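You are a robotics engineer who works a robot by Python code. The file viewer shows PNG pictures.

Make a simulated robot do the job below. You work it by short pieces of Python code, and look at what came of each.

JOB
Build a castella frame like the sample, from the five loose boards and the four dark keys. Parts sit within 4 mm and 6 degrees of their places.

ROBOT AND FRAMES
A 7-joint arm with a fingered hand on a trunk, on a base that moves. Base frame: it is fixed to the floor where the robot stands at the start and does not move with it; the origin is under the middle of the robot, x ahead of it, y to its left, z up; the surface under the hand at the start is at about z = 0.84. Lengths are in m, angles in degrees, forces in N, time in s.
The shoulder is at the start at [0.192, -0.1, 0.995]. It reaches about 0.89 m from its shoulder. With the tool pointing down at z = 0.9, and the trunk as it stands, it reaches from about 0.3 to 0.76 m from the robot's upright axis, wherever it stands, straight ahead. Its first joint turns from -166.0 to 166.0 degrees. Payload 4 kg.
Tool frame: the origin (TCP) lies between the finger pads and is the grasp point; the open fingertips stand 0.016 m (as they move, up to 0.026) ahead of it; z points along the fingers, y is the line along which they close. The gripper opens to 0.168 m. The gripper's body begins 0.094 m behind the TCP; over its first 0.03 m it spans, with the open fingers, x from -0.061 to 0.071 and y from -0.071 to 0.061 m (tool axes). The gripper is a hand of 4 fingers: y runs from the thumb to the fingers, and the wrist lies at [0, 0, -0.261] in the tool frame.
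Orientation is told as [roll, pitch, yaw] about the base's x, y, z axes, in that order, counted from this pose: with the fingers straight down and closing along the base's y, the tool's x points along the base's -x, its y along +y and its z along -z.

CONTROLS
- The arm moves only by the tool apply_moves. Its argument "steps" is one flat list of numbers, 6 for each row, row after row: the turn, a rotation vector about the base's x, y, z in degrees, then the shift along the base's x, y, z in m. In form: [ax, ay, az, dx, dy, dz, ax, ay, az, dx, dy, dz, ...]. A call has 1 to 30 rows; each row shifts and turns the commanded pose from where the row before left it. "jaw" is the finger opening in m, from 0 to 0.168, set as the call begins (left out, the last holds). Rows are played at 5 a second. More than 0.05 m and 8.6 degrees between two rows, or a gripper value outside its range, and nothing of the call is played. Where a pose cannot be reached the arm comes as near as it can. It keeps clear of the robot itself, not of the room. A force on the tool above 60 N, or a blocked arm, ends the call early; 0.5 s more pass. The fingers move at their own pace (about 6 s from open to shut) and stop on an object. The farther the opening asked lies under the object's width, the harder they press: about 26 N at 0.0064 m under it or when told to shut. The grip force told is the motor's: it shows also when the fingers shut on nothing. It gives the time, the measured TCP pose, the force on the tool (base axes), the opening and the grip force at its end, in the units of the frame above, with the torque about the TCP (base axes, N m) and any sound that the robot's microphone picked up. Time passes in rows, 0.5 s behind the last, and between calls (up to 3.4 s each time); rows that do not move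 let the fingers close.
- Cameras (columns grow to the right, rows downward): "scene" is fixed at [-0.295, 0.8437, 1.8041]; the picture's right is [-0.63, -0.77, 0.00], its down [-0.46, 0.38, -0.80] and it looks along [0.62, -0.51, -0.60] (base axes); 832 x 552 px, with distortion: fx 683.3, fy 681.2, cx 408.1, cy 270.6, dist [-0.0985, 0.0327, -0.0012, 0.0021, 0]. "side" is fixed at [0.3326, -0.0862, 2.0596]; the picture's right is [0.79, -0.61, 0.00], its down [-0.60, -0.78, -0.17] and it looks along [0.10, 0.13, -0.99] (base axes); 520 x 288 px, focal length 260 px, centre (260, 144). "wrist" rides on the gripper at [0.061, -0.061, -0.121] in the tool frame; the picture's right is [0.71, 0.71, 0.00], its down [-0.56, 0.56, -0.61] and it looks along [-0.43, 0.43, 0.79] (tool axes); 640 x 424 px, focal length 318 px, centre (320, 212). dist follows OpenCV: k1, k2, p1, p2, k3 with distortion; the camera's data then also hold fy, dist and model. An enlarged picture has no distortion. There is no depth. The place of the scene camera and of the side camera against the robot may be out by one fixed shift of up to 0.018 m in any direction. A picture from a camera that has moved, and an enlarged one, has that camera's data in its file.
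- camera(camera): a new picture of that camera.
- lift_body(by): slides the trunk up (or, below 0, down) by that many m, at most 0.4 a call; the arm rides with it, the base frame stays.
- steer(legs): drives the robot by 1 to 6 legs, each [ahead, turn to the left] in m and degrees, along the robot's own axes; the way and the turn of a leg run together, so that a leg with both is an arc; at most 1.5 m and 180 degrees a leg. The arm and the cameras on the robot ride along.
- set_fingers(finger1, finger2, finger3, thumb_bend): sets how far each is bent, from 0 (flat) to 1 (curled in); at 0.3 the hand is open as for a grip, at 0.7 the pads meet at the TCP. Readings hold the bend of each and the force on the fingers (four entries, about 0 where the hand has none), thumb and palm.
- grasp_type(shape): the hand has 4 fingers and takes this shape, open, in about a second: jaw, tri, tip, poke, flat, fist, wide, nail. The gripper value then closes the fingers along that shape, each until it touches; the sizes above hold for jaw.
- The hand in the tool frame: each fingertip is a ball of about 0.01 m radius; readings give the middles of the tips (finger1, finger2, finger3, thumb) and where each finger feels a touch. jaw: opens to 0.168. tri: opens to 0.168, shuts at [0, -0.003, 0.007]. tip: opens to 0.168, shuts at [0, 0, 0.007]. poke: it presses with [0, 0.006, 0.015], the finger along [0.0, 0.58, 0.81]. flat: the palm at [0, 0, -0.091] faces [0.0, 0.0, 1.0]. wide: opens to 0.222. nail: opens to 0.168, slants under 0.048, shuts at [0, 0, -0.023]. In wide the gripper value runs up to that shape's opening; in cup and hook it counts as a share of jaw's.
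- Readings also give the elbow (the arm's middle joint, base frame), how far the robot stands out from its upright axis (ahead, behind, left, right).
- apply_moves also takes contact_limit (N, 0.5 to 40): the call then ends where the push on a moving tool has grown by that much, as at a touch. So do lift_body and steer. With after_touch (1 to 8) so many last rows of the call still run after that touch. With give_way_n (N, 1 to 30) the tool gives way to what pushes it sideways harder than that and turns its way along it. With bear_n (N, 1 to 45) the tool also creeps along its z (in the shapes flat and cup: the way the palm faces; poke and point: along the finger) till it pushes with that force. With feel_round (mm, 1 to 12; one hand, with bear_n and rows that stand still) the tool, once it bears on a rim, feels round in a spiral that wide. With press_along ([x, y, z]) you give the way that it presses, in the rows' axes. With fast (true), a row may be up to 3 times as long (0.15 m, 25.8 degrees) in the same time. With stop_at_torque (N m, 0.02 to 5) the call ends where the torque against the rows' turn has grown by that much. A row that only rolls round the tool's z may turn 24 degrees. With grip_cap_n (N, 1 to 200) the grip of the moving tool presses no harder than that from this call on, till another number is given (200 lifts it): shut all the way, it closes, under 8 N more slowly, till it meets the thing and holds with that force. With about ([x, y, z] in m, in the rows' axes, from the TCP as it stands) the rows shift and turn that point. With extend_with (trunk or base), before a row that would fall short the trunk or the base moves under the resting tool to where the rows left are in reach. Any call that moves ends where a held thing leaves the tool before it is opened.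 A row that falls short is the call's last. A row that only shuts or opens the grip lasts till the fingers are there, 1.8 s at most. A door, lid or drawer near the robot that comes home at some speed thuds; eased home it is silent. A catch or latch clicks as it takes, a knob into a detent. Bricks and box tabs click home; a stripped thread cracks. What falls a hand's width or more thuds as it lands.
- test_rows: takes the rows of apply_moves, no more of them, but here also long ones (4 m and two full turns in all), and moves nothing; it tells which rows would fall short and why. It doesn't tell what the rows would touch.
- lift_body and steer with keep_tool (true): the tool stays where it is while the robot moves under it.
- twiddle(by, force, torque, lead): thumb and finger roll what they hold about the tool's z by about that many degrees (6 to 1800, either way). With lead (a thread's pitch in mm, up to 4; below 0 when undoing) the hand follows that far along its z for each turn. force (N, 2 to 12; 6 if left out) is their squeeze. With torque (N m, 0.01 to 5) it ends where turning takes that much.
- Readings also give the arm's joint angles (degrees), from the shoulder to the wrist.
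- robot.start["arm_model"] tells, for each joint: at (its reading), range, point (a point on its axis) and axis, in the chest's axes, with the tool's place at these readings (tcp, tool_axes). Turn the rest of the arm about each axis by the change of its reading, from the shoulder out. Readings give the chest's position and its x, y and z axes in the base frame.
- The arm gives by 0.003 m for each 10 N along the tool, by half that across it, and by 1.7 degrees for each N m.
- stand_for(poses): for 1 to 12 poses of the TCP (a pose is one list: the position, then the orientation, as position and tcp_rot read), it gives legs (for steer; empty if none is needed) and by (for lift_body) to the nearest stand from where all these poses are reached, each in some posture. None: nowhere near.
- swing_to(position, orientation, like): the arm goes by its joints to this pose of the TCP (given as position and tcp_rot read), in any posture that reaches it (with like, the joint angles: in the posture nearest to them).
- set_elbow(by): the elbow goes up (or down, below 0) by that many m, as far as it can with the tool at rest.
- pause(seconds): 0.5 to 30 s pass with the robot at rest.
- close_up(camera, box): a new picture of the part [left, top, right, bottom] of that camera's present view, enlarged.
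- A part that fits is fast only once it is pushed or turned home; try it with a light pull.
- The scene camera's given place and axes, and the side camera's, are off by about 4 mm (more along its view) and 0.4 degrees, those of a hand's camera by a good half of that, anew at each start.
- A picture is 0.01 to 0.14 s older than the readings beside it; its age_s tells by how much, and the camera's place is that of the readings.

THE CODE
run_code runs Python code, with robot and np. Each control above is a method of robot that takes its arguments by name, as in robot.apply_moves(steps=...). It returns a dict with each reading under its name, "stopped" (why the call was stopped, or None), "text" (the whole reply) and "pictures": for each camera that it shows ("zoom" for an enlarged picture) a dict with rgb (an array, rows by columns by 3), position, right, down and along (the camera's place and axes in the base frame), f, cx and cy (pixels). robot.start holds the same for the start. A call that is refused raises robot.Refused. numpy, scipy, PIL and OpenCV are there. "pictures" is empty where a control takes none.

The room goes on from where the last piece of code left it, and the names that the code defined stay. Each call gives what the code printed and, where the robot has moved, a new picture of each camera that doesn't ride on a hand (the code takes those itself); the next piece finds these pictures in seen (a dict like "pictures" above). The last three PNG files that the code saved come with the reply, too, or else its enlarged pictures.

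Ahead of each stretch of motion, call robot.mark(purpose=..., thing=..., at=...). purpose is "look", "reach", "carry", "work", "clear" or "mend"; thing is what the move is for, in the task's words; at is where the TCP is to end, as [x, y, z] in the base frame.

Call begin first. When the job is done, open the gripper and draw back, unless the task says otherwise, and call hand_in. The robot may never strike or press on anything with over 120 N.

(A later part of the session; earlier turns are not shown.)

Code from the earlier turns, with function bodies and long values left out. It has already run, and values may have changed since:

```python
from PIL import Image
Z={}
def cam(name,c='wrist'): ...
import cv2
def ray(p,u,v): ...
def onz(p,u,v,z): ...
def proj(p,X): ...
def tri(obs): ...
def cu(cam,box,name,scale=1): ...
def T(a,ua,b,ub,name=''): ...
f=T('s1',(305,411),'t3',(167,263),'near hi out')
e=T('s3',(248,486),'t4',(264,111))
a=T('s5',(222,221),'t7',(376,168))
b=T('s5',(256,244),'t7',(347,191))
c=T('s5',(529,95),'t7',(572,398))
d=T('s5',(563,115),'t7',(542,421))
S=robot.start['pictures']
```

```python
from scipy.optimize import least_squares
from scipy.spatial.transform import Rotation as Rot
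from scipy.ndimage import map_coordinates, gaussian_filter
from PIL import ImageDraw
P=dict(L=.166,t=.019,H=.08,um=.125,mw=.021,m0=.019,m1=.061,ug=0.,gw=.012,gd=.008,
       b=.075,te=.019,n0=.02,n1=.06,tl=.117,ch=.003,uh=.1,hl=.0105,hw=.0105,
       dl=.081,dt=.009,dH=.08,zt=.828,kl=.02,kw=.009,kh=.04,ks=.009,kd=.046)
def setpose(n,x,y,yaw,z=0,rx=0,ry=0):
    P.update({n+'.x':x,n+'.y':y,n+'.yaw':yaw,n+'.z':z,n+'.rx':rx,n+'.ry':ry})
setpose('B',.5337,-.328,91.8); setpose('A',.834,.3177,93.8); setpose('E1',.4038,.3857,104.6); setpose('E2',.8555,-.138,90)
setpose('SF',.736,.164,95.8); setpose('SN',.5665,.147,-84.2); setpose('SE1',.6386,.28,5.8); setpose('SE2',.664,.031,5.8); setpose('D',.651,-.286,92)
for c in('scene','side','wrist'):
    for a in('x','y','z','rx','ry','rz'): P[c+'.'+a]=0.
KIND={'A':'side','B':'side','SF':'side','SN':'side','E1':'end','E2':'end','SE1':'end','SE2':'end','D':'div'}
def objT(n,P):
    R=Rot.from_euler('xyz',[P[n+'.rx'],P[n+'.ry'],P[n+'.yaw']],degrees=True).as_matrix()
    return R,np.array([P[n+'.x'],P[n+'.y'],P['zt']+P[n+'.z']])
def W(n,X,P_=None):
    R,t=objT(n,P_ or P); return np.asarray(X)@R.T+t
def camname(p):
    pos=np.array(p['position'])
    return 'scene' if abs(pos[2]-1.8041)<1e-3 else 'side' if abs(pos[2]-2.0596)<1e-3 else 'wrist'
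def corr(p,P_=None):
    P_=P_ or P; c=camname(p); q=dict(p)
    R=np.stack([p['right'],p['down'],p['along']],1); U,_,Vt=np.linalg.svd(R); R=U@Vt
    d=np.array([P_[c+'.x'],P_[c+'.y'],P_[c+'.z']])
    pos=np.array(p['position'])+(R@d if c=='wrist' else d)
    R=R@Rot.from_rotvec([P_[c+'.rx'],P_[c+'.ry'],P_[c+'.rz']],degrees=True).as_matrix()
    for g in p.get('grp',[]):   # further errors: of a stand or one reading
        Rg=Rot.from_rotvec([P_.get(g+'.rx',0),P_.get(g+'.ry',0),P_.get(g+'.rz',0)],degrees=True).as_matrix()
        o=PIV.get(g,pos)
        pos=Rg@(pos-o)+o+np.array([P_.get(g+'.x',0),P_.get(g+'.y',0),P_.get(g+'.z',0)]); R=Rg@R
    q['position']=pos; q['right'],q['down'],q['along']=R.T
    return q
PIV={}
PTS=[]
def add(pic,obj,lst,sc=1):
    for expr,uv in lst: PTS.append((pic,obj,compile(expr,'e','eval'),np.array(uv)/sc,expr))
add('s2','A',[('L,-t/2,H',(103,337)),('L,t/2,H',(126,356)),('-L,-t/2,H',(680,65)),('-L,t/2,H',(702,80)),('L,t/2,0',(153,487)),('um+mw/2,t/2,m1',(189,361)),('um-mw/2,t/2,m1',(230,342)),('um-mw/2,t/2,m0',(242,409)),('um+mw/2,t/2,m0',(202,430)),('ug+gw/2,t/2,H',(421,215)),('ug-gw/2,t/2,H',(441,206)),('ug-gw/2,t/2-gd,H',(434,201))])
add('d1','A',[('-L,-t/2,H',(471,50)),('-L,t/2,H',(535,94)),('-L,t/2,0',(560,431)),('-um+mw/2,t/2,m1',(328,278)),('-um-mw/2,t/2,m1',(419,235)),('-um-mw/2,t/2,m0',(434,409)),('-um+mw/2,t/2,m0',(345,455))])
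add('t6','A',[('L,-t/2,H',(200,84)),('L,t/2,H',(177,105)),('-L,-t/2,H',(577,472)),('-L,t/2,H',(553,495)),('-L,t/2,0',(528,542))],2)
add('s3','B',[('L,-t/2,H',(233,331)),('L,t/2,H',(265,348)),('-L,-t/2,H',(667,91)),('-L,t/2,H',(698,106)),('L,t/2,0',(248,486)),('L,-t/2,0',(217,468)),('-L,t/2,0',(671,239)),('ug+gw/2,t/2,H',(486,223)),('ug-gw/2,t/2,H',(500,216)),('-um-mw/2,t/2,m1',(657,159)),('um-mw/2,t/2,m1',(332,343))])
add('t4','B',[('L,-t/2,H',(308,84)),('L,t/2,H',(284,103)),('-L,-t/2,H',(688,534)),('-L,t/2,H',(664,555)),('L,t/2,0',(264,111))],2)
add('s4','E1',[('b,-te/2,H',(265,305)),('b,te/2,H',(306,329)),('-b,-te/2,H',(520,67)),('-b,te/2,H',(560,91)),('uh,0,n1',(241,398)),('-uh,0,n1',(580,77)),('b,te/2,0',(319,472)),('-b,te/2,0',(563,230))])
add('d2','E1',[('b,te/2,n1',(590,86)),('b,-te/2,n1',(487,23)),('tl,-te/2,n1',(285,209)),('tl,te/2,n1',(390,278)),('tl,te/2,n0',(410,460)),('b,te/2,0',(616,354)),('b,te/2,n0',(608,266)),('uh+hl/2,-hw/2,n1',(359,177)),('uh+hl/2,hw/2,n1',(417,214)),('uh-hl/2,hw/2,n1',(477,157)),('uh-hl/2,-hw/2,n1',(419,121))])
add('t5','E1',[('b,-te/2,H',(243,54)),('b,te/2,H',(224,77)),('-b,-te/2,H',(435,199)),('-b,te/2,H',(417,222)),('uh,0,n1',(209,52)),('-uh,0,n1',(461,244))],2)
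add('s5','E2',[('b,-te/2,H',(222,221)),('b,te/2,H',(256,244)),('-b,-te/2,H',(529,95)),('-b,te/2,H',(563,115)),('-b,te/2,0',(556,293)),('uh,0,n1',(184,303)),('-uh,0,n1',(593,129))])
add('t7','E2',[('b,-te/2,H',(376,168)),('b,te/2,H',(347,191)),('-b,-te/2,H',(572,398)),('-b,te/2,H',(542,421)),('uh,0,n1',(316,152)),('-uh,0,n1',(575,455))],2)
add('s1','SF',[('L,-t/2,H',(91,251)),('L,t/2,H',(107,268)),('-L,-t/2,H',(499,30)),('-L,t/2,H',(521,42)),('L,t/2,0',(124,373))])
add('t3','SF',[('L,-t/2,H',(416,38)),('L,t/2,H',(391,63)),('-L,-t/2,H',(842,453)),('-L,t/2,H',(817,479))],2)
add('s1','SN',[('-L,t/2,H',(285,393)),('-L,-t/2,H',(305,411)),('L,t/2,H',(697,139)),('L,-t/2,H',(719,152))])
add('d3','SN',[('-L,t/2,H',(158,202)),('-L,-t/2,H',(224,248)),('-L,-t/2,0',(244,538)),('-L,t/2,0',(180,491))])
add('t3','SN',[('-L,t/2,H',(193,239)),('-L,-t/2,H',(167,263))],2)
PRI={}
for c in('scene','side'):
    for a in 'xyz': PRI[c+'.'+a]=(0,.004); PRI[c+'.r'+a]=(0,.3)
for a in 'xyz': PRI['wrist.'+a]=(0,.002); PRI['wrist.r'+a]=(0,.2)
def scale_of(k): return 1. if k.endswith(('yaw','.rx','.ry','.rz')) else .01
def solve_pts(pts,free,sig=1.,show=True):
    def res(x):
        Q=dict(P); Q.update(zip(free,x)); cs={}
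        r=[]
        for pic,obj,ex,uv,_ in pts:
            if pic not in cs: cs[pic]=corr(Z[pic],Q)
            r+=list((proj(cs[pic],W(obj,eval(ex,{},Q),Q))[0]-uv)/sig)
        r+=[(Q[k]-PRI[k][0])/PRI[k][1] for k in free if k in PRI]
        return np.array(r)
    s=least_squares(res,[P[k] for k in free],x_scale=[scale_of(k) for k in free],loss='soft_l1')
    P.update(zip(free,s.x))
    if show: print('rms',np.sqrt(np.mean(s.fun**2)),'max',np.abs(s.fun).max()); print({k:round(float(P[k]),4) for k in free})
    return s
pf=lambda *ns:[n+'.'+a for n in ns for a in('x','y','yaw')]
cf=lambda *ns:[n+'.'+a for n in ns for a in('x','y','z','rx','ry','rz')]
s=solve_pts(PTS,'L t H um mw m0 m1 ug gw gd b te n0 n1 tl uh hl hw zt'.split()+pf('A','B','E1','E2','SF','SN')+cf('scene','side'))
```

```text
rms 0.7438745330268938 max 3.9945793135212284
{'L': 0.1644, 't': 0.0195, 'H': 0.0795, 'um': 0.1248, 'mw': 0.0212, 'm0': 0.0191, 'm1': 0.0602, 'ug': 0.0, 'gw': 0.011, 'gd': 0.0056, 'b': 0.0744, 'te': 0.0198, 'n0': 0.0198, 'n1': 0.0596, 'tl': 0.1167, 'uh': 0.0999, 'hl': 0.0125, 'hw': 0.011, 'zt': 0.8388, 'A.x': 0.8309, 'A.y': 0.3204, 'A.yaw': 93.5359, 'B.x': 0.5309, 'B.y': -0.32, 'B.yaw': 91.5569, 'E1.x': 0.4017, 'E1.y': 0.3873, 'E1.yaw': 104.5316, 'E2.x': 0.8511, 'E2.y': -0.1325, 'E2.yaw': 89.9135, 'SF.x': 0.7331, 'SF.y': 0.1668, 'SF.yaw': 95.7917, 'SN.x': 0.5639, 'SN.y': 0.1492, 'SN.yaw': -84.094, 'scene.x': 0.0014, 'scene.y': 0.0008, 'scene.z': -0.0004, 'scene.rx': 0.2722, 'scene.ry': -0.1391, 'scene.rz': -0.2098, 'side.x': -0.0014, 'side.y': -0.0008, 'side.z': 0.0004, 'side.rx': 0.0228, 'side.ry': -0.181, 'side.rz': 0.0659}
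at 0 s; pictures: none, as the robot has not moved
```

```python
def loop(pts): return [(pts[i],pts[(i+1)%len(pts)]) for i in range(len(pts))]
def boxedges(x0,x1,y0,y1,z0,z1,bottom=True):
    c=[(x0,y0),(x1,y0),(x1,y1),(x0,y1)]
    return loop([(*q,z1) for q in c])+(loop([(*q,z0) for q in c]) if bottom else [])+[((*q,z0),(*q,z1)) for q in c]
def model(kind,Q):
    g=Q; E=[];Bx=[]
    if kind=='side':
        L,t,H,um,mw,m0,m1,gw,gd=[g[k] for k in 'L t H um mw m0 m1 gw gd'.split()]; h=t/2
        c=[(-L,-h),(L,-h),(L,h),(gw/2,h),(gw/2,h-gd),(-gw/2,h-gd),(-gw/2,h),(-L,h)]
        E+=loop([(*q,H) for q in c])+loop([(*q,0) for q in c])+[((*q,0),(*q,H)) for q in c]
        for s in(-1,1): E+=boxedges(s*um-mw/2,s*um+mw/2,-h,h,m0,m1)
        Bx=[(-gw/2,gw/2,-h,h-gd,0,H)]
        for s in(-1,1):
            for a,b_,z0,z1 in[(gw/2,L,0,m0),(gw/2,L,m1,H),(gw/2,um-mw/2,0,H),(um+mw/2,L,0,H)]:
                Bx.append((min(s*a,s*b_),max(s*a,s*b_),-h,h,z0,z1))
    elif kind=='end':
        b,te,H,n0,n1,tl,ch,uh,hl,hw=[g[k] for k in 'b te H n0 n1 tl ch uh hl hw'.split()]; h=te/2
        for v in(-h,h):
            E+=[((-b,v,H),(b,v,H)),((-b,v,0),(b,v,0))]
            for s in(-1,1):
                E+=[((s*b,v,H),(s*b,v,n1)),((s*b,v,0),(s*b,v,n0)),((s*b,v,n1),(s*tl,v,n1)),((s*b,v,n0),(s*tl,v,n0))]
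        for s in(-1,1):
            E+=[((s*b,-h,z),(s*b,h,z)) for z in(0,H,n1)]
            E+=loop([(s*uh-hl/2,-hw/2,n1),(s*uh+hl/2,-hw/2,n1),(s*uh+hl/2,hw/2,n1),(s*uh-hl/2,hw/2,n1)])
        Bx=[(-b,b,-h,h,0,H),(-tl,tl,-h,h,n0,n1),(-tl-ch,tl+ch,-h+ch,h-ch,n0+ch,n1-ch)]
    elif kind=='div':
        dl,dt,dH,dc=g['dl'],g['dt'],g['dH'],g['dc']; h=dt/2
        for v in(-h,h):
            E+=[((-dl+.003,v,dH-dc),(dl-.003,v,dH-dc))]
            for s in(-1,1): E+=[((s*dl,v,dc+.002),(s*dl,v,dH-dc-.002))]
        Bx=[(-dl,dl,-h,h,dc,dH-dc),(-dl+.002,dl-.002,-h+.002,h-.002,0,dH)]
    elif kind=='key':  # origin: top of the head, over the middle of the head; +u = overhang
        kl,kw,kh=g['kl'],g['kw'],g['kh']
        E=boxedges(-kl/2,kl/2,-kw/2,kw/2,-kh,0,False)
        Bx=[(-kl/2,kl/2,-kw/2,kw/2,-kh,0),(-kl/2,-kl/2+g['ks'],-kw/2,kw/2,-kh-g['kd'],-kh)]
    elif kind in('hold','stand'):
        a,b,c=g[kind+'a'],g[kind+'b'],g[kind+'c']; E=boxedges(-a,a,-b,b,0,c); Bx=[(-a,a,-b,b,0,c)]
    return np.array(E,float),np.array(Bx,float)
def occluded(X,cpos,objs,Q,shrink=2e-4):
    occ=np.zeros(len(X),bool)
    for n in objs:
        R,t=objT(n,Q); _,Bx=model(KIND[n],Q)
        o=(X-t)@R; d=(cpos-t)@R-o; d[np.abs(d)<1e-9]=1e-9
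        for bx in Bx:
            lo=bx[0::2]+shrink; hi=bx[1::2]-shrink
            t0=(lo-o)/d; t1=(hi-o)/d
            tn=np.minimum(t0,t1).max(1); tf=np.maximum(t0,t1).min(1)
            occ|=(tf>np.maximum(tn,0))&(tn<1)
    return occ
def samples(pic,objs,occl,step=7):
    p=corr(Z[pic]); Hh,Ww=p['rgb'].shape[:2]; out=[]
    for n in objs:
        E,_=model(KIND[n],P); A=W(n,E[:,0]);B=W(n,E[:,1]); I=[];S_=[]
        for i in range(len(E)):
            za=(A[i]-p['position'])@p['along']; zb=(B[i]-p['position'])@p['along']
            if max(za,zb)<.03: continue
            ln=np.linalg.norm(np.diff(proj(p,[A[i],B[i]]),axis=0)) if min(za,zb)>.03 else 3000
            if ln<9: continue
            k=int(min(max(2,ln/step),600)); m=min(.3,3.5/ln); I+=[i]*k; S_+=list(np.linspace(m,1-m,k))
        if not I: continue
        I=np.array(I);S_=np.array(S_); X=A[I]+(B[I]-A[I])*S_[:,None]
        uv=proj(p,X); tg=proj(p,X+(B[I]-A[I])*1e-3)-uv; tg/=np.linalg.norm(tg,axis=1)[:,None]
        ok=(uv[:,0]>6)&(uv[:,0]<Ww-6)&(uv[:,1]>6)&(uv[:,1]<Hh-6)&((X-p['position'])@p['along']>.03)
        ok&=~occluded(X,p['position'],occl,P)
        if 'mask' in p: ok&=~p['mask'][np.clip(uv[:,1].astype(int),0,Hh-1),np.clip(uv[:,0].astype(int),0,Ww-1)]
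        out.append((n,I[ok],S_[ok],uv[ok],tg[ok]))
    return out
def measure(pic,objs,occl,rng,thr=3.5):
    p=Z[pic]
    if 'sm' not in p: p['sm']=gaussian_filter(p['rgb'].astype(float),(.8,.8,0))
    M=[]
    for n,I,S_,uv,tg in samples(pic,objs,occl):
        if len(I)==0: continue
        nr=np.stack([-tg[:,1],tg[:,0]],1); ds=np.arange(-rng-1,rng+1.01,.5)
        prof=0
        for a in(-2,-1,0,1,2):
            q=uv[:,None]+nr[:,None]*ds[None,:,None]+a*tg[:,None]-.5
            prof=prof+np.stack([map_coordinates(p['sm'][...,c],[q[...,1],q[...,0]],order=1,mode='nearest') for c in range(3)],-1)/5
        g=np.linalg.norm(prof[:,2:]-prof[:,:-2],axis=2); d2=ds[1:-1]
        j=np.argmax(g*np.exp(-.5*(d2/(rng*.9))**2),1); ar=np.arange(len(j))
        jj=np.clip(j,1,g.shape[1]-2); g0,g1,g2=g[ar,jj-1],g[ar,jj],g[ar,jj+1]
        ok=(j==jj)&(g1>thr)&(g1>=.97*g0)&(g1>=.97*g2)
        off=d2[jj]+.5*np.clip(.5*(g0-g2)/np.minimum(g0-2*g1+g2,-1e-6),-1,1)
        if ok.any(): M.append((pic,n,I[ok],S_[ok],(uv+nr*off[:,None])[ok],nr[ok]))
    return M
def fit(views,free,rngs=(5,3,2),sig=.7,show=True,extra=None,wt=.35):
    for rng in rngs:
        M=[]
        for pic,objs,occl in views: M+=measure(pic,objs,occl,rng)
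        def res(x,raw=False):
            Q=dict(P);Q.update(zip(free,x));cs={};ms={};r=[]
            for pic,n,I,S_,uv,nr in M:
                if pic not in cs: cs[pic]=corr(Z[pic],Q)
                if n not in ms:
                    E,_=model(KIND[n],Q); ms[n]=(W(n,E[:,0],Q),W(n,E[:,1],Q))
                A,B=ms[n]; X=A[I]+(B[I]-A[I])*S_[:,None]
                r.append(((proj(cs[pic],X)-uv)*nr).sum(1))
            if raw: return r
            r=np.concatenate(r)/sig; r=wt*np.sign(r)*np.sqrt(np.log1p(r*r))
            return np.concatenate([r,[(Q[k]-PRI[k][0])/PRI[k][1] for k in free if k in PRI],extra(Q) if extra else []])
        s=least_squares(res,[P[k] for k in free],x_scale=[scale_of(k) for k in free],max_nfev=15)
        P.update(zip(free,map(float,s.x)))
    r=np.concatenate(res(s.x,True)); sd=np.sqrt(np.diag(np.linalg.pinv(s.jac.T@s.jac)))
    if show:
        print('n',len(r),'med px',round(float(np.median(np.abs(r))),2))
        print(', '.join(f"{k}={P[k]:.2f}({e:.2f})" if scale_of(k)==1 else f"{k}={P[k]*1000:.1f}({e*1000:.1f})" for k,e in zip(free,sd) if show is True or k.split('.')[0] in show))
    return s
def overlay(pic,objs,occl=None,name=None,sc=1):
    im=Image.fromarray(Z[pic]['rgb']); im=im.resize((im.width*sc,im.height*sc),Image.BICUBIC); d=ImageDraw.Draw(im)
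    for n,I,S_,uv,tg in samples(pic,objs,occl or objs,step=4):
        for u,v in uv*sc: d.rectangle([u-1,v-1,u,v],fill=(255,0,0))
    im.save((name or pic+'_o')+'.png')
P.update(dc=.003,holda=.085,holdb=.03,holdc=.04,standa=.035,standb=.03,standc=.02)
KIND.update(HO='hold',ST='stand')
setpose('HO',.436,.153,89.6)
for i in range(4): setpose(f'K{i}',.427,.213-.04*i,179.6,.1); KIND[f'K{i}']='key'
n0_=len(PTS)
add('s6','HO',[('holda,-holdb,holdc',(163,340)),('holda,holdb,holdc',(282,441)),('-holda,holdb,holdc',(672,215)),('holda,holdb,0',(281,528)),('-holda,holdb,0',(665,303))])
add('t8','HO',[('holda,-holdb,holdc',(435,83)),('holda,holdb,holdc',(313,171)),('-holda,holdb,holdc',(574,514))],2)
for i,(u,v) in enumerate([((303,232),(378,148)),((400,180),(441,231)),((494,128),(505,316)),((586,79),(570,402))]):
    add('s6',f'K{i}',[('0,0,0',u)]); add('t8',f'K{i}',[('0,0,0',v)],2)
add('s3','D',[('dl,dt/2,dH-dc',(143,197)),('dl,-dt/2,dH-dc',(129,189)),('dl,dt/2,dc',(132,323))])
add('t4','D',[('dl,0,dH-dc',(498,32)),('-dl,0,dH-dc',(679,249))],2)
KS=['K0','K1','K2','K3']
solve_pts(PTS[n0_:],pf('HO','D')+['holda','holdb','holdc','dl']+[k+'.'+a for k in KS for a in 'xyz'])
ALL=['A','B','E1','E2','SF','SN','D','HO']+KS
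cu('scene',[488,198,548,258],'d4'); cu('scene',[412,322,455,368],'d5')
overlay('d4',ALL); overlay('d5',ALL); overlay('w0',ALL,sc=2)
```

```text
rms 1.1656978629326156 max 5.705035391589007
{'HO.x': 0.4358, 'HO.y': 0.1528, 'HO.yaw': 89.6014, 'D.x': 0.6481, 'D.y': -0.2844, 'D.yaw': 89.2203, 'holda': 0.0847, 'holdb': 0.0297, 'holdc': 0.0391, 'dl': 0.0777, 'K0.x': 0.4269, 'K0.y': 0.2134, 'K0.z': 0.0992, 'K1.x': 0.4263, 'K1.y': 0.1738, 'K1.z': 0.099, 'K2.x': 0.426, 'K2.y': 0.1339, 'K2.z': 0.0992, 'K3.x': 0.4255, 'K3.y': 0.0938, 'K3.z': 0.0988}
at 0 s; pictures: d4_o.png, d5_o.png, w0_o.png
```

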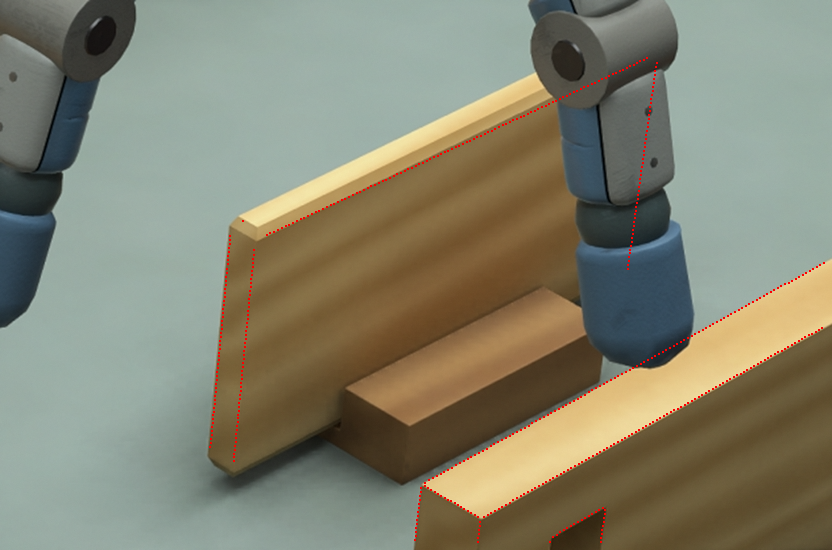

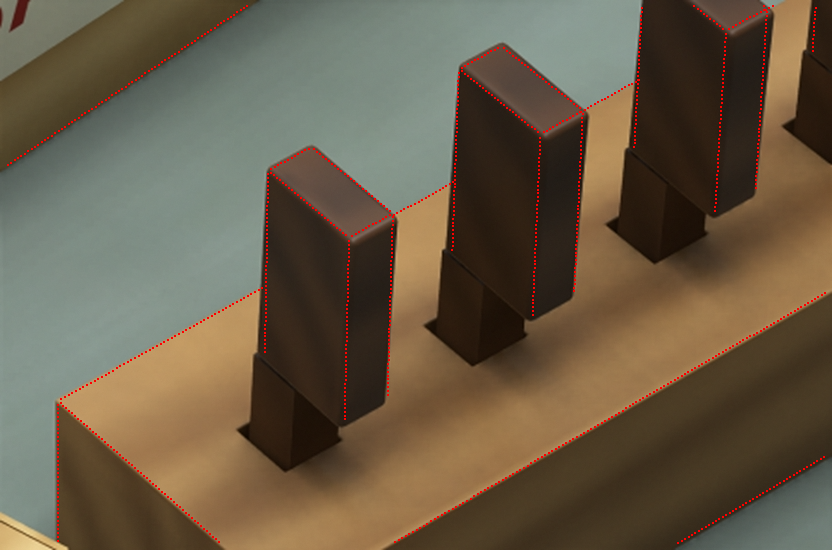

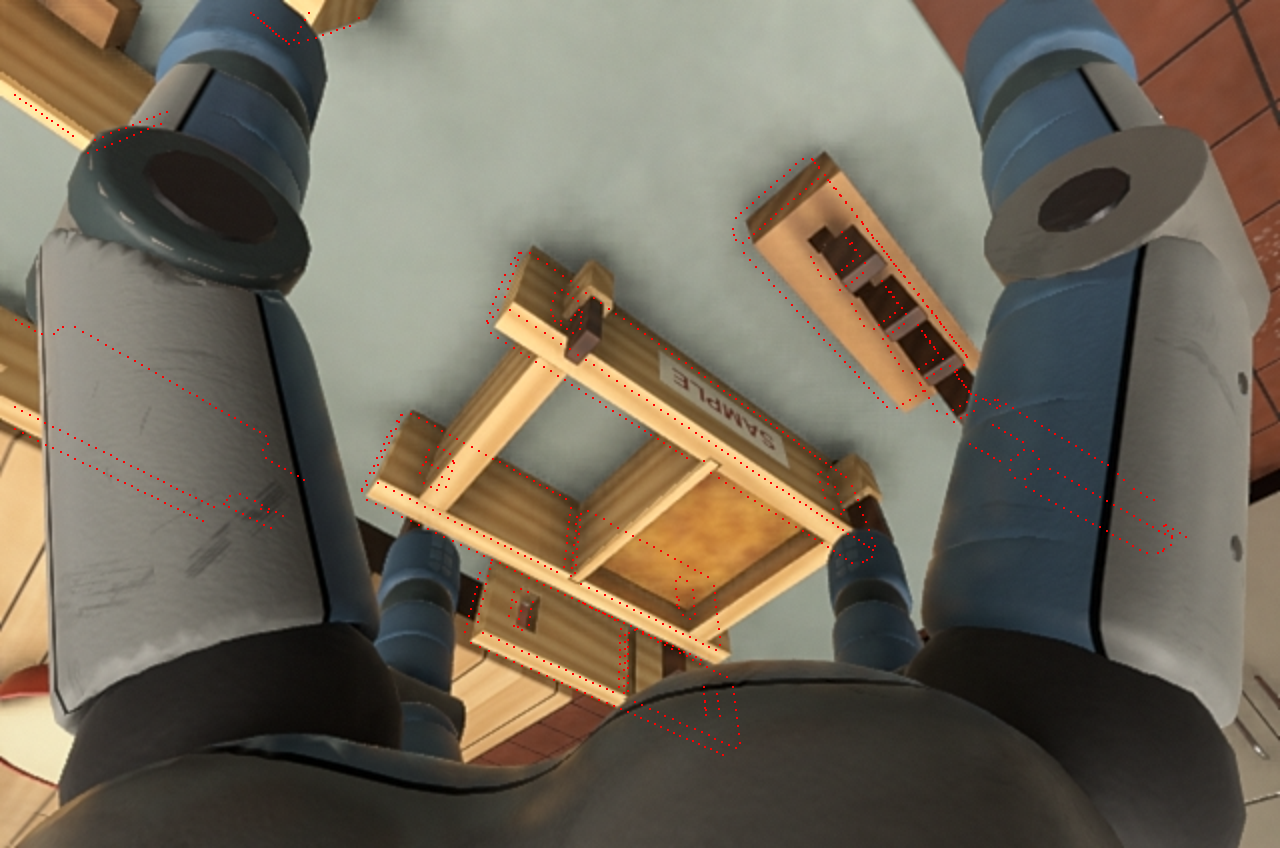

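```python
def grp(g,sp=.0005,sr=.1):
    for a in 'xyz':
        P.setdefault(g+'.'+a,0.);P.setdefault(g+'.r'+a,0.); PRI[g+'.'+a]=(0,sp); PRI[g+'.r'+a]=(0,sr)
grp('g0'); Z['w0']['grp']=['g0']
for c in('scene','side'):
    for a in 'xyz': PRI[c+'.'+a]=(0,.012)
def camx(Q): return [(Q['scene.'+a]-Q['side.'+a])/.005 for a in 'xyz']
add('w0','SN',[('L,-t/2,H',(510,301)),('L,t/2,H',(495,326)),('L,-t/2,0',(533,246))],2)
add('w0','SF',[('-L,t/2,H',(378,480)),('-L,-t/2,H',(368,496)),('L,t/2,H',(730,653)),('L,-t/2,H',(717,663)),('-L,t/2,0',(411,411))],2)
add('w0','HO',[('-holda,holdb,holdc',(840,169)),('-holda,-holdb,holdc',(752,241)),('holda,-holdb,holdc',(906,411)),('-holda,holdb,0',(824,152))],2)
add('w0','A',[('-L,t/2,H',(481,631))],2)
dims='L t H um mw m0 m1 gw gd b te n0 n1 tl uh hl hw zt holda holdb holdc dl'.split()
objf=pf('A','B','E1','E2','SF','SN','HO','D')+[k+'.'+a for k in KS for a in 'xyz']
solve_pts(PTS,dims+objf+cf('scene','side','wrist','g0'),show=False)
def handmask(p):
    im=gaussian_filter(p['rgb'].astype(float),(1,1,0)); r,g,b=im[...,0],im[...,1],im[...,2]
    blue=(b>r+18)&(b>g+6)
    grey=(np.abs(r-g)<12)&(r>=g-1)&(r-b<22)
    m=cv2.morphologyEx((blue|grey).astype(np.uint8),cv2.MORPH_OPEN,np.ones((7,7),np.uint8))
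    p['mask']=cv2.dilate(m,np.ones((11,11),np.uint8))>0
cu('wrist',[175,115,445,350],'w0a')['grp']=['g0']; cu('wrist',[350,65,510,215],'w0b')['grp']=['g0']
def sample_ends():
    c=(W('SF',[0,0,0])+W('SN',[0,0,0]))/2; R,_=objT('SF',P)
    for n,s in(('SE1',1),('SE2',-1)):
        q=c+s*P['um']*R[:,0]; setpose(n,q[0],q[1],P['SF.yaw']-90)
    setpose('SD',c[0],c[1],P['SF.yaw']-90); KIND['SD']='div'
sample_ends(); OCC=ALL+['SE1','SE2','SD']
P.update(kw=.0098,kl=.0205,dt=.0097)
V0=[('s1',['SF','SN','A','HO'],OCC),('s2',['A'],OCC),('s3',['B','D'],OCC),('s4',['E1'],OCC),('s5',['E2'],OCC),('s6',['HO']+KS,OCC),('d1',['A'],OCC),('d2',['E1'],OCC),('d4',['D'],OCC),('d5',KS,OCC),
 ('t3',['SF','SN'],OCC),('t4',['B','D'],OCC),('t5',['E1'],OCC),('t6',['A'],OCC),('t7',['E2'],OCC),('t8',['HO']+KS,OCC),('w0a',['SF','SN'],OCC),('w0b',['HO']+KS,OCC)]
import time;t0=time.time()
fit(V0,dims+['kl','kw','dt']+objf+cf('scene','side','wrist','g0'),extra=camx,rngs=(4,2.5)); sample_ends()
print(time.time()-t0)
overlay('w0a',OCC); overlay('w0b',OCC); overlay('t4',ALL,sc=2)
```

```text
n 4588 med px 0.12
L=164.3(0.7), t=20.0(0.1), H=79.5(0.3), um=124.6(0.5), mw=21.0(0.2), m0=19.2(0.2), m1=60.4(0.3), gw=11.3(0.2), gd=6.2(0.3), b=74.4(0.3), te=19.9(0.1), n0=20.0(0.2), n1=59.6(0.3), tl=-2358.6(1699.0), uh=99.8(0.4), hl=12.4(0.1), hw=11.0(0.1), zt=842.5(2.7), holda=84.7(0.4), holdb=29.8(0.1), holdc=39.5(0.2), dl=78.6(0.6), kl=21.3(0.2), kw=9.3(0.1), dt=10.3(0.3), A.x=822.9(2.9), A.y=322.1(2.8), A.yaw=93.56(0.14), B.x=524.1(2.3), B.y=-317.6(2.5), B.yaw=91.59(0.13), E1.x=394.9(2.3), E1.y=388.7(2.7), E1.yaw=104.55(0.14), E2.x=843.2(2.9), E2.y=-130.2(2.4), E2.yaw=90.02(0.16), SF.x=725.2(2.6), SF.y=168.5(2.4), SF.yaw=95.89(0.15), SN.x=556.8(2.3), SN.y=151.0(2.3), SN.yaw=-84.10(0.14), HO.x=428.8(2.1), HO.y=155.1(2.3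), HO.yaw=89.37(0.14), D.x=642.3(2.6), D.y=-283.7(2.7), D.yaw=89.73(0.27), K0.x=420.4(2.2), K0.y=215.0(2.4), K0.z=98.8(0.5), K1.x=419.9(2.1), K1.y=175.2(2.3), K1.z=98.9(0.5), K2.x=419.6(2.1), K2.y=135.4(2.2), K2.z=98.8(0.5), K3.x=419.1(2.1), K3.y=95.5(2.2), K3.z=98.8(0.5), scene.x=-3.2(4.0), scene.y=2.3(4.5), scene.z=1.2(3.1), scene.rx=0.28(0.04), scene.ry=-0.08(0.11), scene.rz=-0.24(0.08), side.x=-6.6(2.9), side.y=2.3(3.0), side.z=1.7(3.8), side.rx=-0.05(0.10), side.ry=-0.21(0.11), side.rz=0.07(0.13), wrist.x=-0.3(2.0), wrist.y=0.1(2.0), wrist.z=0.1(2.0), wrist.rx=0.04(0.11), wrist.ry=-0.06(0.14), wrist.rz=-0.08(0.13), g0.x=0.0(0.5), g0.y=-0.0(0.5), g0.z=-0.0(0.5), g0.rx=-0.02(0.09), g0.ry=-0.01(0.09), g0.rz=0.01(0.09)
5.890946388244629
at 0 s; pictures: w0a_o.png, w0b_o.png, t4_o.png
```

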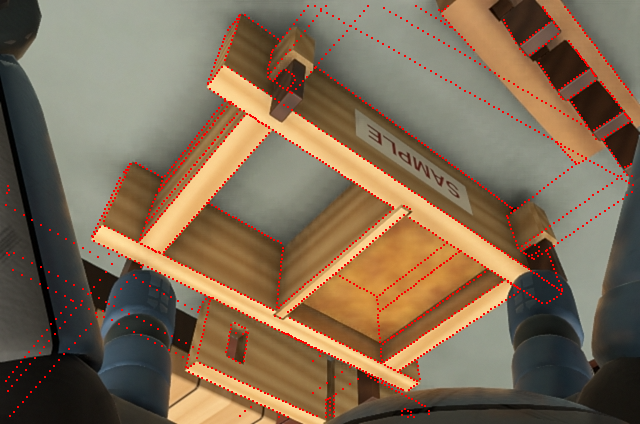

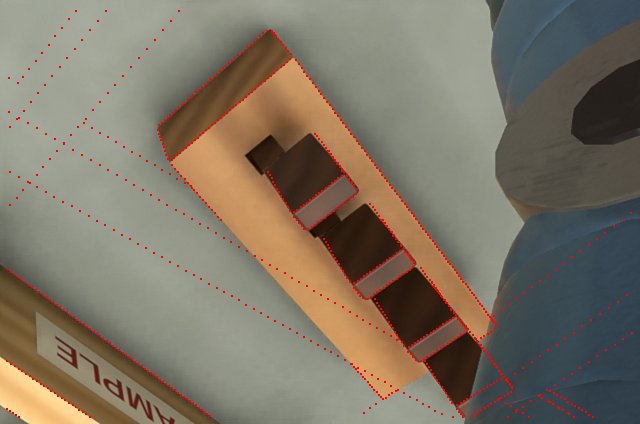

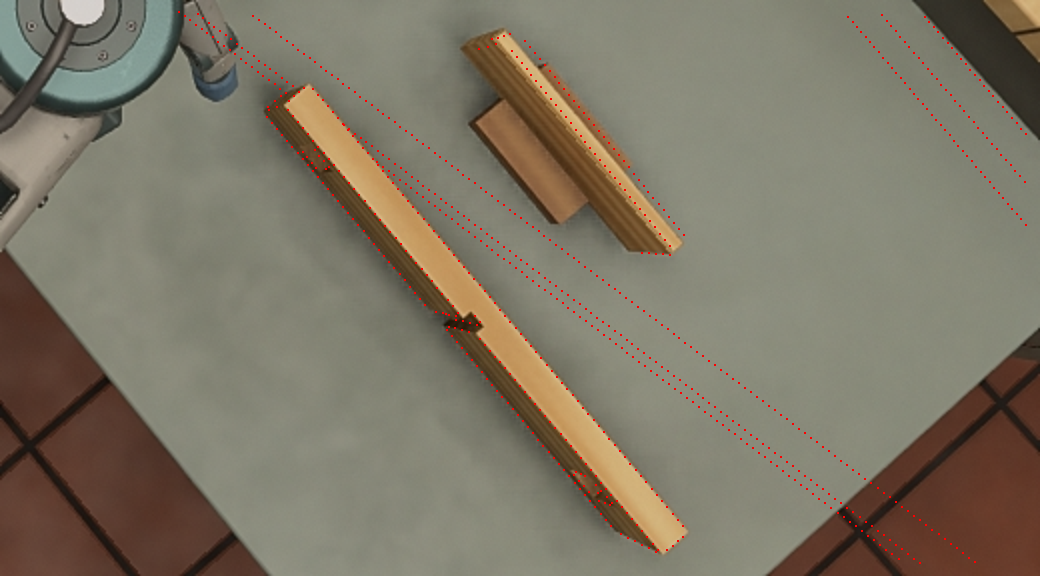

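```python
P.update(tl=.117,L=.165,H=.08,um=.125,b=.075,t=.02,te=.02,n0=.02,n1=.06,holda=.085,holdb=.03,holdc=.04)
sample_ends()
dims2='mw m0 m1 gw gd uh hl hw zt dl kl kw dt'.split()
PRI['D.rx']=(0,3)
fit(V0,dims2+objf+['D.rx']+cf('scene','side','wrist','g0'),extra=camx,rngs=(4,2.5,2)); sample_ends()
def TC(a,ua,b,ub,sb=2):
    X,e=tri([(corr(Z[a]),*ua),(corr(Z[b]),ub[0]/sb,ub[1]/sb)]); print(X,np.round(np.array(e)*1000,1)); return X
print('platform corner'); X=TC('r1',(336,340),'r2',(443,174))
for u in[(500,210),(540,262),(560,290),(416,468)]: print(onz(corr(Z['r2']),u[0]/2,u[1]/2,X[2]))
print('base'); 
for u in[(560,172),(606,228),(667,318)]: print(onz(corr(Z['r2']),u[0]/2,u[1]/2,.2))
print('table')
for u in[(468,0),(893,526)]: print(onz(corr(Z['r2']),u[0]/2,u[1]/2,P['zt']))
print(onz(corr(Z['t5']),118/2,92/2,P['zt']),onz(corr(Z['t6']),181/2,64/2,P['zt']))
print('bench'); TC('s2',(390,172),'t6',(465,262)); 
for u in [(369,72),(655,385)]: print(onz(corr(Z['t7']),u[0]/2,u[1]/2,.90))
AM=robot.start['arm_model']
def FK(q):
    R=np.eye(3);t=np.zeros(3);pts=[]
    for i in range(7):
        p=np.array(AM['point'][i]);a=np.array(AM['axis'][i]); pts.append(R@p+t)
        Ri=Rot.from_rotvec(a/np.linalg.norm(a)*(q[i]-AM['at'][i]),degrees=True).as_matrix()
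        t=t+R@(p-Ri@p); R=R@Ri
    return R@np.array(AM['tcp'])+t,R@np.array(AM['tool_axes']).T,np.array(pts)
im=Image.fromarray(Z['r1']['rgb']);d=ImageDraw.Draw(im)
for c,r_,zs in[((.06,0),.075,[.80,.85,.9]),((.192,-.1),.06,[.9,.95,1.0])]:
  for z in zs:
    th=np.linspace(0,6.28,60);uv=proj(corr(Z['r1']),np.stack([c[0]+r_*np.cos(th),c[1]+r_*np.sin(th),0*th+z],1))
    d.line([tuple(x) for x in uv],fill=(255,0,0)); d.text(tuple(uv[15]),str(z),fill=(255,255,0))
im.save('r1o.png')
cu('scene',[170,330,640,552],'r3');
```

```text
n 4696 med px 0.14
mw=21.1(0.1), m0=19.3(0.1), m1=60.8(0.1), gw=11.3(0.2), gd=6.2(0.3), uh=100.5(0.1), hl=12.4(0.1), hw=11.1(0.1), zt=840.5(2.1), dl=80.2(0.5), kl=21.4(0.1), kw=9.3(0.1), dt=10.2(0.3), A.x=824.7(2.3), A.y=324.3(2.3), A.yaw=93.49(0.13), B.x=524.3(2.2), B.y=-318.4(2.2), B.yaw=91.56(0.13), E1.x=395.0(2.3), E1.y=390.7(2.1), E1.yaw=104.53(0.13), E2.x=844.7(2.1), E2.y=-130.0(2.4), E2.yaw=89.98(0.15), SF.x=726.5(2.2), SF.y=169.9(2.3), SF.yaw=95.83(0.14), SN.x=557.4(2.1), SN.y=152.2(2.1), SN.yaw=-84.14(0.14), HO.x=428.9(2.1), HO.y=156.2(2.1), HO.yaw=89.38(0.14), D.x=644.0(2.3), D.y=-285.4(2.3), D.yaw=90.39(0.21), K0.x=420.4(2.2), K0.y=216.4(2.1), K0.z=99.6(0.3), K1.x=419.9(2.1), K1.y=176.3(2.1), K1.z=99.6(0.2), K2.x=419.6(2.1), K2.y=136.3(2.1), K2.z=99.7(0.2), K3.x=419.1(2.1), K3.y=96.3(2.1), K3.z=99.6(0.3), D.rx=0.05(0.34), scene.x=-5.9(2.9), scene.y=6.0(2.7), scene.z=6.2(2.2), scene.rx=0.18(0.03), scene.ry=-0.09(0.11), scene.rz=-0.26(0.08), side.x=-6.8(2.8), side.y=1.3(3.0), side.z=4.4(2.3), side.rx=-0.01(0.10), side.ry=-0.25(0.10), side.rz=0.10(0.13), wrist.x=-0.4(1.9), wrist.y=-0.1(1.9), wrist.z=0.3(1.9), wrist.rx=0.03(0.11), wrist.ry=-0.03(0.13), wrist.rz=-0.07(0.13), g0.x=0.0(0.5), g0.y=-0.0(0.5), g0.z=-0.0(0.5), g0.rx=-0.02(0.09), g0.ry=-0.01(0.09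), g0.rz=0.01(0.09)
platform corner
[0.1425 0.1901 0.9056] [0.6 0.6]
[0.1763 0.102  0.9056]
[0.1782 0.0118 0.9056]
[ 0.1776 -0.0348  0.9056]
[-0.1068 -0.1027  0.9056]
base
[0.2401 0.2023 0.2   ]
[0.2468 0.0411 0.2   ]
[ 0.2351 -0.1933  0.2   ]
table
[0.3145 0.3982 0.8405]
[ 0.3411 -0.5623  0.8405]
[0.3104 0.5317 0.8405] [0.8577 0.5477 0.8405]
bench
[0.8879 0.3089 0.8958] [0.5 0.5]
[ 0.8953 -0.0137  0.9   ]
[ 0.901  -0.2279  0.9   ]
at 0 s; pictures: r1o.png, r3.png
```

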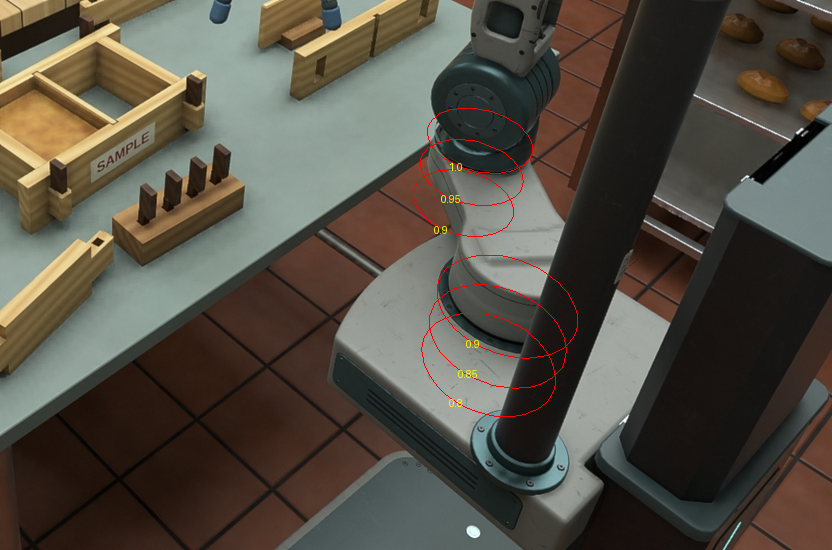

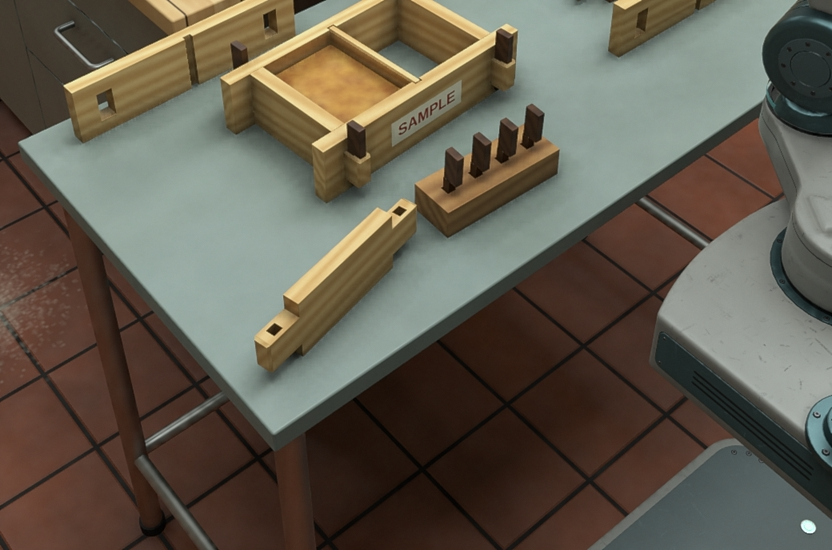

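```python
p0=np.array(robot.start['position'])
def tr(p,yaw):
    r=robot.test_rows(steps=[0,0,yaw]+list(map(float,np.array(p)-p0))); return r
r=tr([.395,.391,.905],59.5); print(r)
for z in(.905,1.03):
  for d in(.66,.68,.69,.70,.71):
    a=np.radians(22); print(z,d,tr([.06+d*np.cos(a),d*np.sin(a),z],-41.5)['text'][:260].replace('\n',' | '))
for p,y in[([.42,.096,.94],0),([.42,.096,1.02],0),([.385,-.196,.905],-43),([.26,-.254,.905],-43),([.30,-.38,.905],-223)]:
    print(p,tr(p,y)['text'][:260].replace('\n',' | '))
q=corr(Z['side0'])
for u in[(85,145),(20,250),(100,262),(95,255),(60,262)]: print(u,onz(q,*u,0.0),onz(q,*u,.9))
q=corr(Z['scene0'])
for u in[(706,340),(760,395),(745,190)]: print(u,onz(q,*u,0.0),onz(q,*u,.9))
cu('side',[0,130,260,288],'r4',2); cu('scene',[600,60,832,420],'r5');
```

```text
{'stopped': None, 'text': 'every row is in reach\nfingertips at the last pose, as now bent (base frame): [[0.348, 0.312, 0.899], [0.315, 0.439, 0.899], [0.442, 0.472, 0.899], [0.475, 0.345, 0.899]]', 'every row is in reach': '', 'fingertips at the last pose, as now bent (base frame)': [[0.348, 0.312, 0.899], [0.315, 0.439, 0.899], [0.442, 0.472, 0.899], [0.475, 0.345, 0.899]], 'pictures': {}}
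0.905 0.66 every row is in reach | fingertips at the last pose, as now bent (base frame): [[0.602, 0.31, 0.899], [0.734, 0.318, 0.899], [0.742, 0.187, 0.899], [0.61, 0.179, 0.899]]
0.905 0.68 every row is in reach | fingertips at the last pose, as now bent (base frame): [[0.621, 0.317, 0.899], [0.752, 0.325, 0.899], [0.76, 0.194, 0.899], [0.629, 0.186, 0.899]]
0.905 0.69 every row is in reach | fingertips at the last pose, as now bent (base frame): [[0.63, 0.321, 0.899], [0.762, 0.329, 0.899], [0.77, 0.198, 0.899], [0.638, 0.19, 0.899]]
0.905 0.7 every row is in reach | fingertips at the last pose, as now bent (base frame): [[0.639, 0.325, 0.899], [0.771, 0.333, 0.899], [0.779, 0.202, 0.899], [0.648, 0.194, 0.899]]
0.905 0.71 every row is in reach | fingertips at the last pose, as now bent (base frame): [[0.649, 0.329, 0.899], [0.78, 0.337, 0.899], [0.788, 0.205, 0.899], [0.657, 0.197, 0.899]]
1.03 0.66 every row is in reach | fingertips at the last pose, as now bent (base frame): [[0.602, 0.31, 1.024], [0.734, 0.318, 1.024], [0.742, 0.187, 1.024], [0.61, 0.179, 1.024]]
1.03 0.68 would fall short: row 1 (row 1: the arm can't take that pose from this posture; short by 0.006 m and 1.0 degrees; no clear posture reaches the last pose from here; it does with the base 0.1 m ahead and 0.0 to the left; it does with the tool turned by [11.0, -1
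1.03 0.69 would fall short: row 1 (row 1: the arm can't take that pose from this posture; short by 0.019 m and 2.0 degrees; no clear posture reaches the last pose from here; it does with the base 0.1 m ahead and 0.0 to the left; it does with the tool turned by [11.0, -1
1.03 0.7 would fall short: row 1 (row 1: the arm can't take that pose from this posture; short by 0.031 m and 3.0 degrees; no clear posture reaches the last pose from here; it does with the base 0.1 m ahead and 0.0 to the left; it does with the tool turned by [11.0, -1
1.03 0.71 would fall short: row 1 (row 1: the arm can't take that pose from this posture; short by 0.043 m and 4.0 degrees; no clear posture reaches the last pose from here; it does with the base 0.1 m ahead and 0.0 to the left; it does with the tool turned by [11.0, -1
[0.42, 0.096, 0.94] every row is in reach | fingertips at the last pose, as now bent (base frame): [[0.327, 0.097, 0.934], [0.42, 0.19, 0.934], [0.513, 0.097, 0.934], [0.42, 0.004, 0.934]]
[0.42, 0.096, 1.02] every row is in reach | fingertips at the last pose, as now bent (base frame): [[0.327, 0.097, 1.014], [0.42, 0.19, 1.014], [0.513, 0.097, 1.014], [0.42, 0.004, 1.014]]
[0.385, -0.196, 0.905] every row is in reach | fingertips at the last pose, as now bent (base frame): [[0.317, -0.132, 0.899], [0.449, -0.127, 0.899], [0.453, -0.258, 0.899], [0.322, -0.263, 0.899]]
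[0.26, -0.254, 0.905] every row is in reach | fingertips at the last pose, as now bent (base frame): [[0.192, -0.19, 0.899], [0.324, -0.185, 0.899], [0.328, -0.316, 0.899], [0.197, -0.321, 0.899]]
[0.3, -0.38, 0.905] every row is in reach | fingertips at the last pose, as now bent (base frame): [[0.368, -0.442, 0.899], [0.237, -0.447, 0.899], [0.232, -0.316, 0.899], [0.364, -0.311, 0.899]]
(85, 145) [-0.5922  1.0559  0.    ] [-0.1919  0.5585  0.9   ]
(20, 250) [-1.404   0.6651  0.    ] [-0.6497  0.3381  0.9   ]
(100, 262) [-0.9683  0.221   0.    ] [-0.404   0.0876  0.9   ]
(95, 255) [-0.9719  0.2866  0.    ] [-0.406   0.1246  0.9   ]
(60, 262) [-1.2069  0.405   0.    ] [-0.5386  0.1914  0.9   ]
(706, 340) [ 0.4867 -1.3214  0.    ] [ 0.0951 -0.242   0.9   ]
(760, 395) [ 0.1912 -1.2092  0.    ] [-0.0535 -0.1856  0.9   ]
(745, 190) [ 1.0136 -2.5851  0.    ] [ 0.3601 -0.8774  0.9   ]
at 0 s; pictures: scene, side, r4.png, r5.png
```

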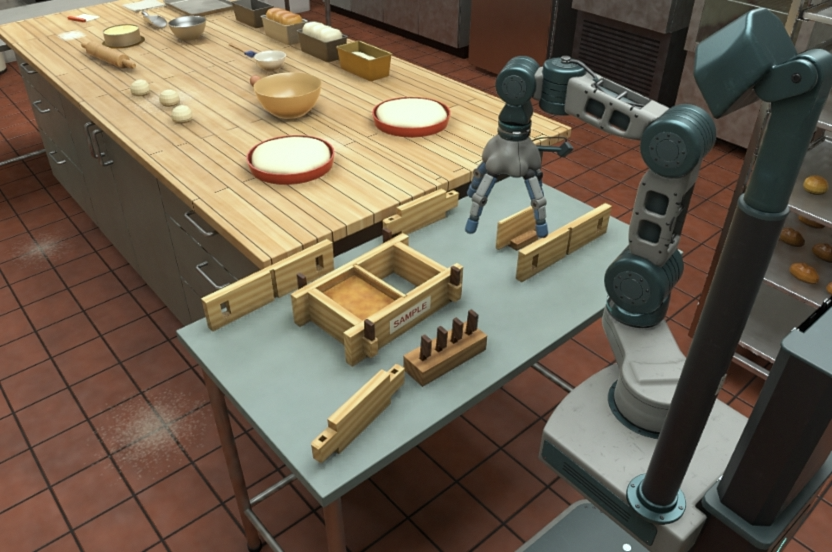

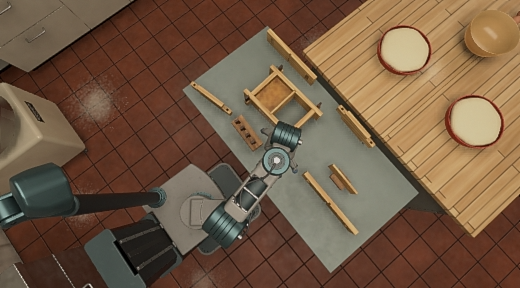

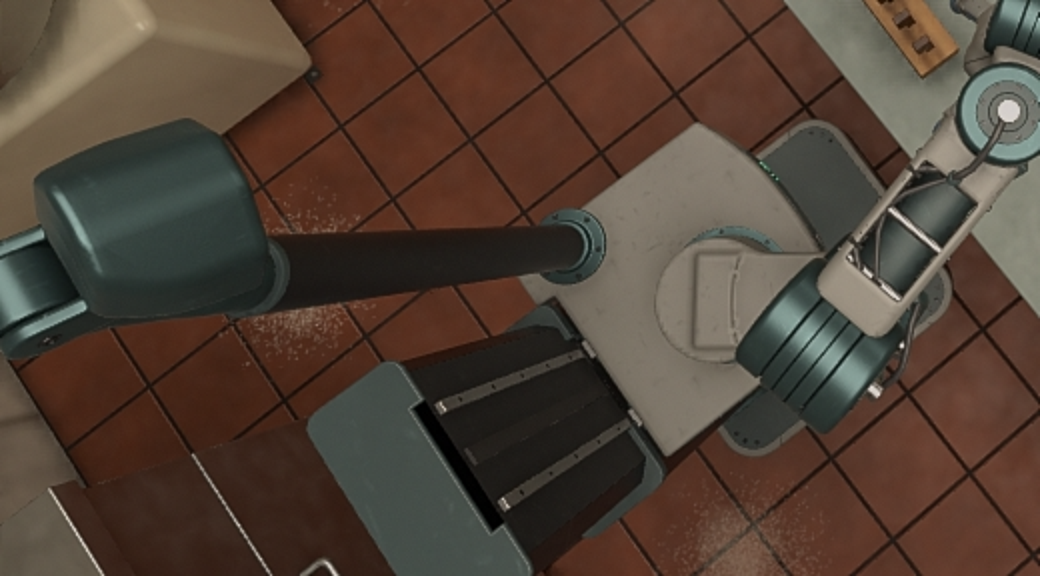

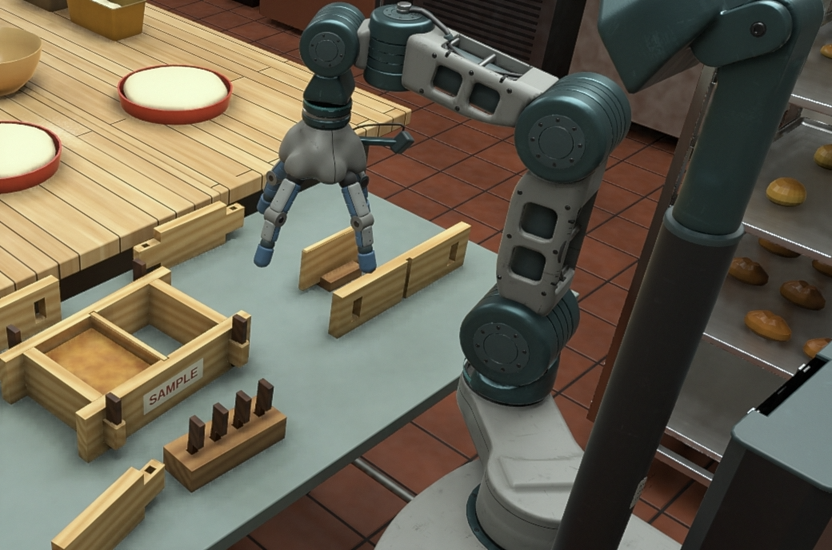

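```python
R0=np.diag([-1.,1,-1])
CMD={'p':np.array([.462,-.0168,1.1148]),'e':np.array([0.,0.,0.])}
LOG=[]
def brief(r):
    print('t',r.get('clock'),'stop',r['stopped'],'pos',r['position'],'rot',r['tcp_rot'],'F',r['wrist_force'],'T',r['ft_torque'],'gap',r['finger_gap'],'grip',r['finger_force'])
    print('  cmd',CMD['p'],CMD['e'],'q',r['joint angles'],'base',r['robot x, y, heading'],'chest',r['chest position'])
    print('  tips',r['fingertips'],'ff',r['finger forces'])
    ex={k:v for k,v in r.items() if k not in robot.start and k!='pictures'}
    if ex: print('  ',ex)
def ER(e): return Rot.from_euler('xyz',e,degrees=True)
def plan(wps,v=.04,w=7.5,blend=.04,ramp=2.5,nmin=1):
    # wps: list of (position, [roll,pitch,yaw]); corners are rounded, speed eased
    pts=[np.r_[CMD['p'],CMD['e']]]+[np.r_[p,e if np.ndim(e) else [0,0,e]] for p,e in wps]
    dense=[pts[0]]
    for i in range(1,len(pts)):
        if i<len(pts)-1:
            a,b,c=pts[i-1:i+2]; bl=blend[i-1] if np.ndim(blend) else blend
            f0=min(.5,bl/max(np.linalg.norm((b-a)[:3]),1e-6)); f1=min(.5,bl/max(np.linalg.norm((c-b)[:3]),1e-6))
            q0=b+(a-b)*f0;q1=b+(c-b)*f1
            dense+=[(1-s)**2*q0+2*s*(1-s)*b+s*s*q1 for s in np.linspace(0,1,15)]
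        else: dense.append(pts[i])
    D=np.array(dense); dd=np.diff(D,axis=0)
    cost=np.maximum(np.linalg.norm(dd[:,:3],axis=1)/v,np.linalg.norm(dd[:,3:],axis=1)/w)+1e-9
    S_=np.r_[0,np.cumsum(cost)]; n=max(nmin,int(np.ceil(S_[-1])))
    while True:
        k=np.arange(n)+.5; wgt=np.minimum(1,np.minimum(k,n-k)/ramp+.12) if ramp else np.ones(n)
        if wgt.sum()>=S_[-1]: break
        n+=1
    s=np.r_[0,np.cumsum(wgt)]/wgt.sum()*S_[-1]
    X=np.stack([np.interp(s,S_,D[:,j]) for j in range(6)],1)
    rows=[np.r_[(ER(X[i+1,3:])*ER(X[i,3:]).inv()).as_rotvec(degrees=True),X[i+1,:3]-X[i,:3]] for i in range(n)]
    return np.array(rows),X
def go(wps,v=.04,w=7.5,blend=.04,ramp=2.5,nmin=1,still=0,test=False,quiet=False,**kw):
    global LAST
    rows,X=plan(wps,v,w,blend,ramp,nmin)
    if still: rows=np.vstack([rows,np.zeros((still,6))]); X=np.vstack([X]+[X[-1:]]*still)
    if test:
        print(len(rows),'rows:',robot.test_rows(steps=[float(x) for x in rows[:30].ravel()])['text'][:600]); return X
    for i in range(0,len(rows),30):
        r=robot.apply_moves(steps=[float(x) for x in rows[i:i+30].ravel()],**kw); LAST=r
        if r['stopped']:
            CMD['p']=np.array(r['position']); e=np.array(r['tcp_rot'],float); e[2]+=360*np.round((X[min(i+30,len(rows)),5]-e[2])/360); CMD['e']=e; break
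        CMD['p'],CMD['e']=X[min(i+30,len(rows)),:3].copy(),X[min(i+30,len(rows)),3:].copy()
    LOG.append((CMD['p'].copy(),CMD['e'].copy(),{k:v for k,v in r.items() if k!='pictures'}))
    if not quiet: brief(r)
    return r
def mark(purpose,thing,at): robot.mark(purpose=purpose,thing=thing,at=[round(float(x),4) for x in at])
g=W('E1',[0,0,.064]); yaw=P['E1.yaw']-45
mark('reach','end board',g)
r=go([(g+[0.003,-.02,.135],yaw-3),(g+[0,0,.075],yaw)],jaw=.066,blend=.06)
print(r['text']); print(r['pictures'].keys())
cam('w1');
```

```text
t 3.4 stop None pos [0.3923, 0.3948, 0.9804] rot [-0.1, 0.0, 59.5] F [-0.5, 0.3, 0.3] T [-0.04, 0.01, 0.0] gap 0.0649 grip 0.1
  cmd [0.395  0.3907 0.9795] [ 0.      0.     59.5271] q [-4.5, -61.9, 22.7, 86.8, 0.2, 70.5, -83.2] base [-0.0034, -0.0017, 0.5] chest [0.0005, 0.0009, 1.0751]
  tips [[0.0422, 0.0, 0.0072], [-0.0003, 0.042, 0.007], [-0.0414, 0.0, 0.0074], [0.0001, -0.0414, 0.0062]] ff [0.0, 0.0, 0.0, 0.0, 0.0, 0.0]
   {"joints allow a turn about the tool's z of": [260.0, -90.0]}
clock: 3.4
position: [0.3923, 0.3948, 0.9804]
tcp_rot: [-0.1, 0.0, 59.5]
wrist_force: [-0.5, 0.3, 0.3]
ft_torque: [-0.04, 0.01, 0.0]
finger_gap: 0.0649
finger_force: 0.1
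shape: jaw
bend: [0.54, 0.54, 0.54, 0.55]
finger forces: [0.0, 0.0, 0.0, 0.0, 0.0, 0.0]
fingertips: [[0.0422, 0.0, 0.0072], [-0.0003, 0.042, 0.007], [-0.0414, 0.0, 0.0074], [0.0001, -0.0414, 0.0062]]
joint angles: [-4.5, -61.9, 22.7, 86.8, 0.2, 70.5, -83.2]
elbow: [0.2777, 0.1351, 1.3014]
joints allow a turn about the tool's z of: [260.0, -90.0]
trunk travel left (down, up): [-0.559, 0.031]
robot x, y, heading: [-0.0034, -0.0017, 0.5]
stands out: [0.471, 0.255, 0.474, 0.267]
chest position: [0.0005, 0.0009, 1.0751]
chest axes: [[1.0, 0.0, 0.0], [0.0, 1.0, -0.0002], [0.0, 0.0002, 1.0]]
dict_keys([])
at 3 s; pictures: scene, side, w1.png
```

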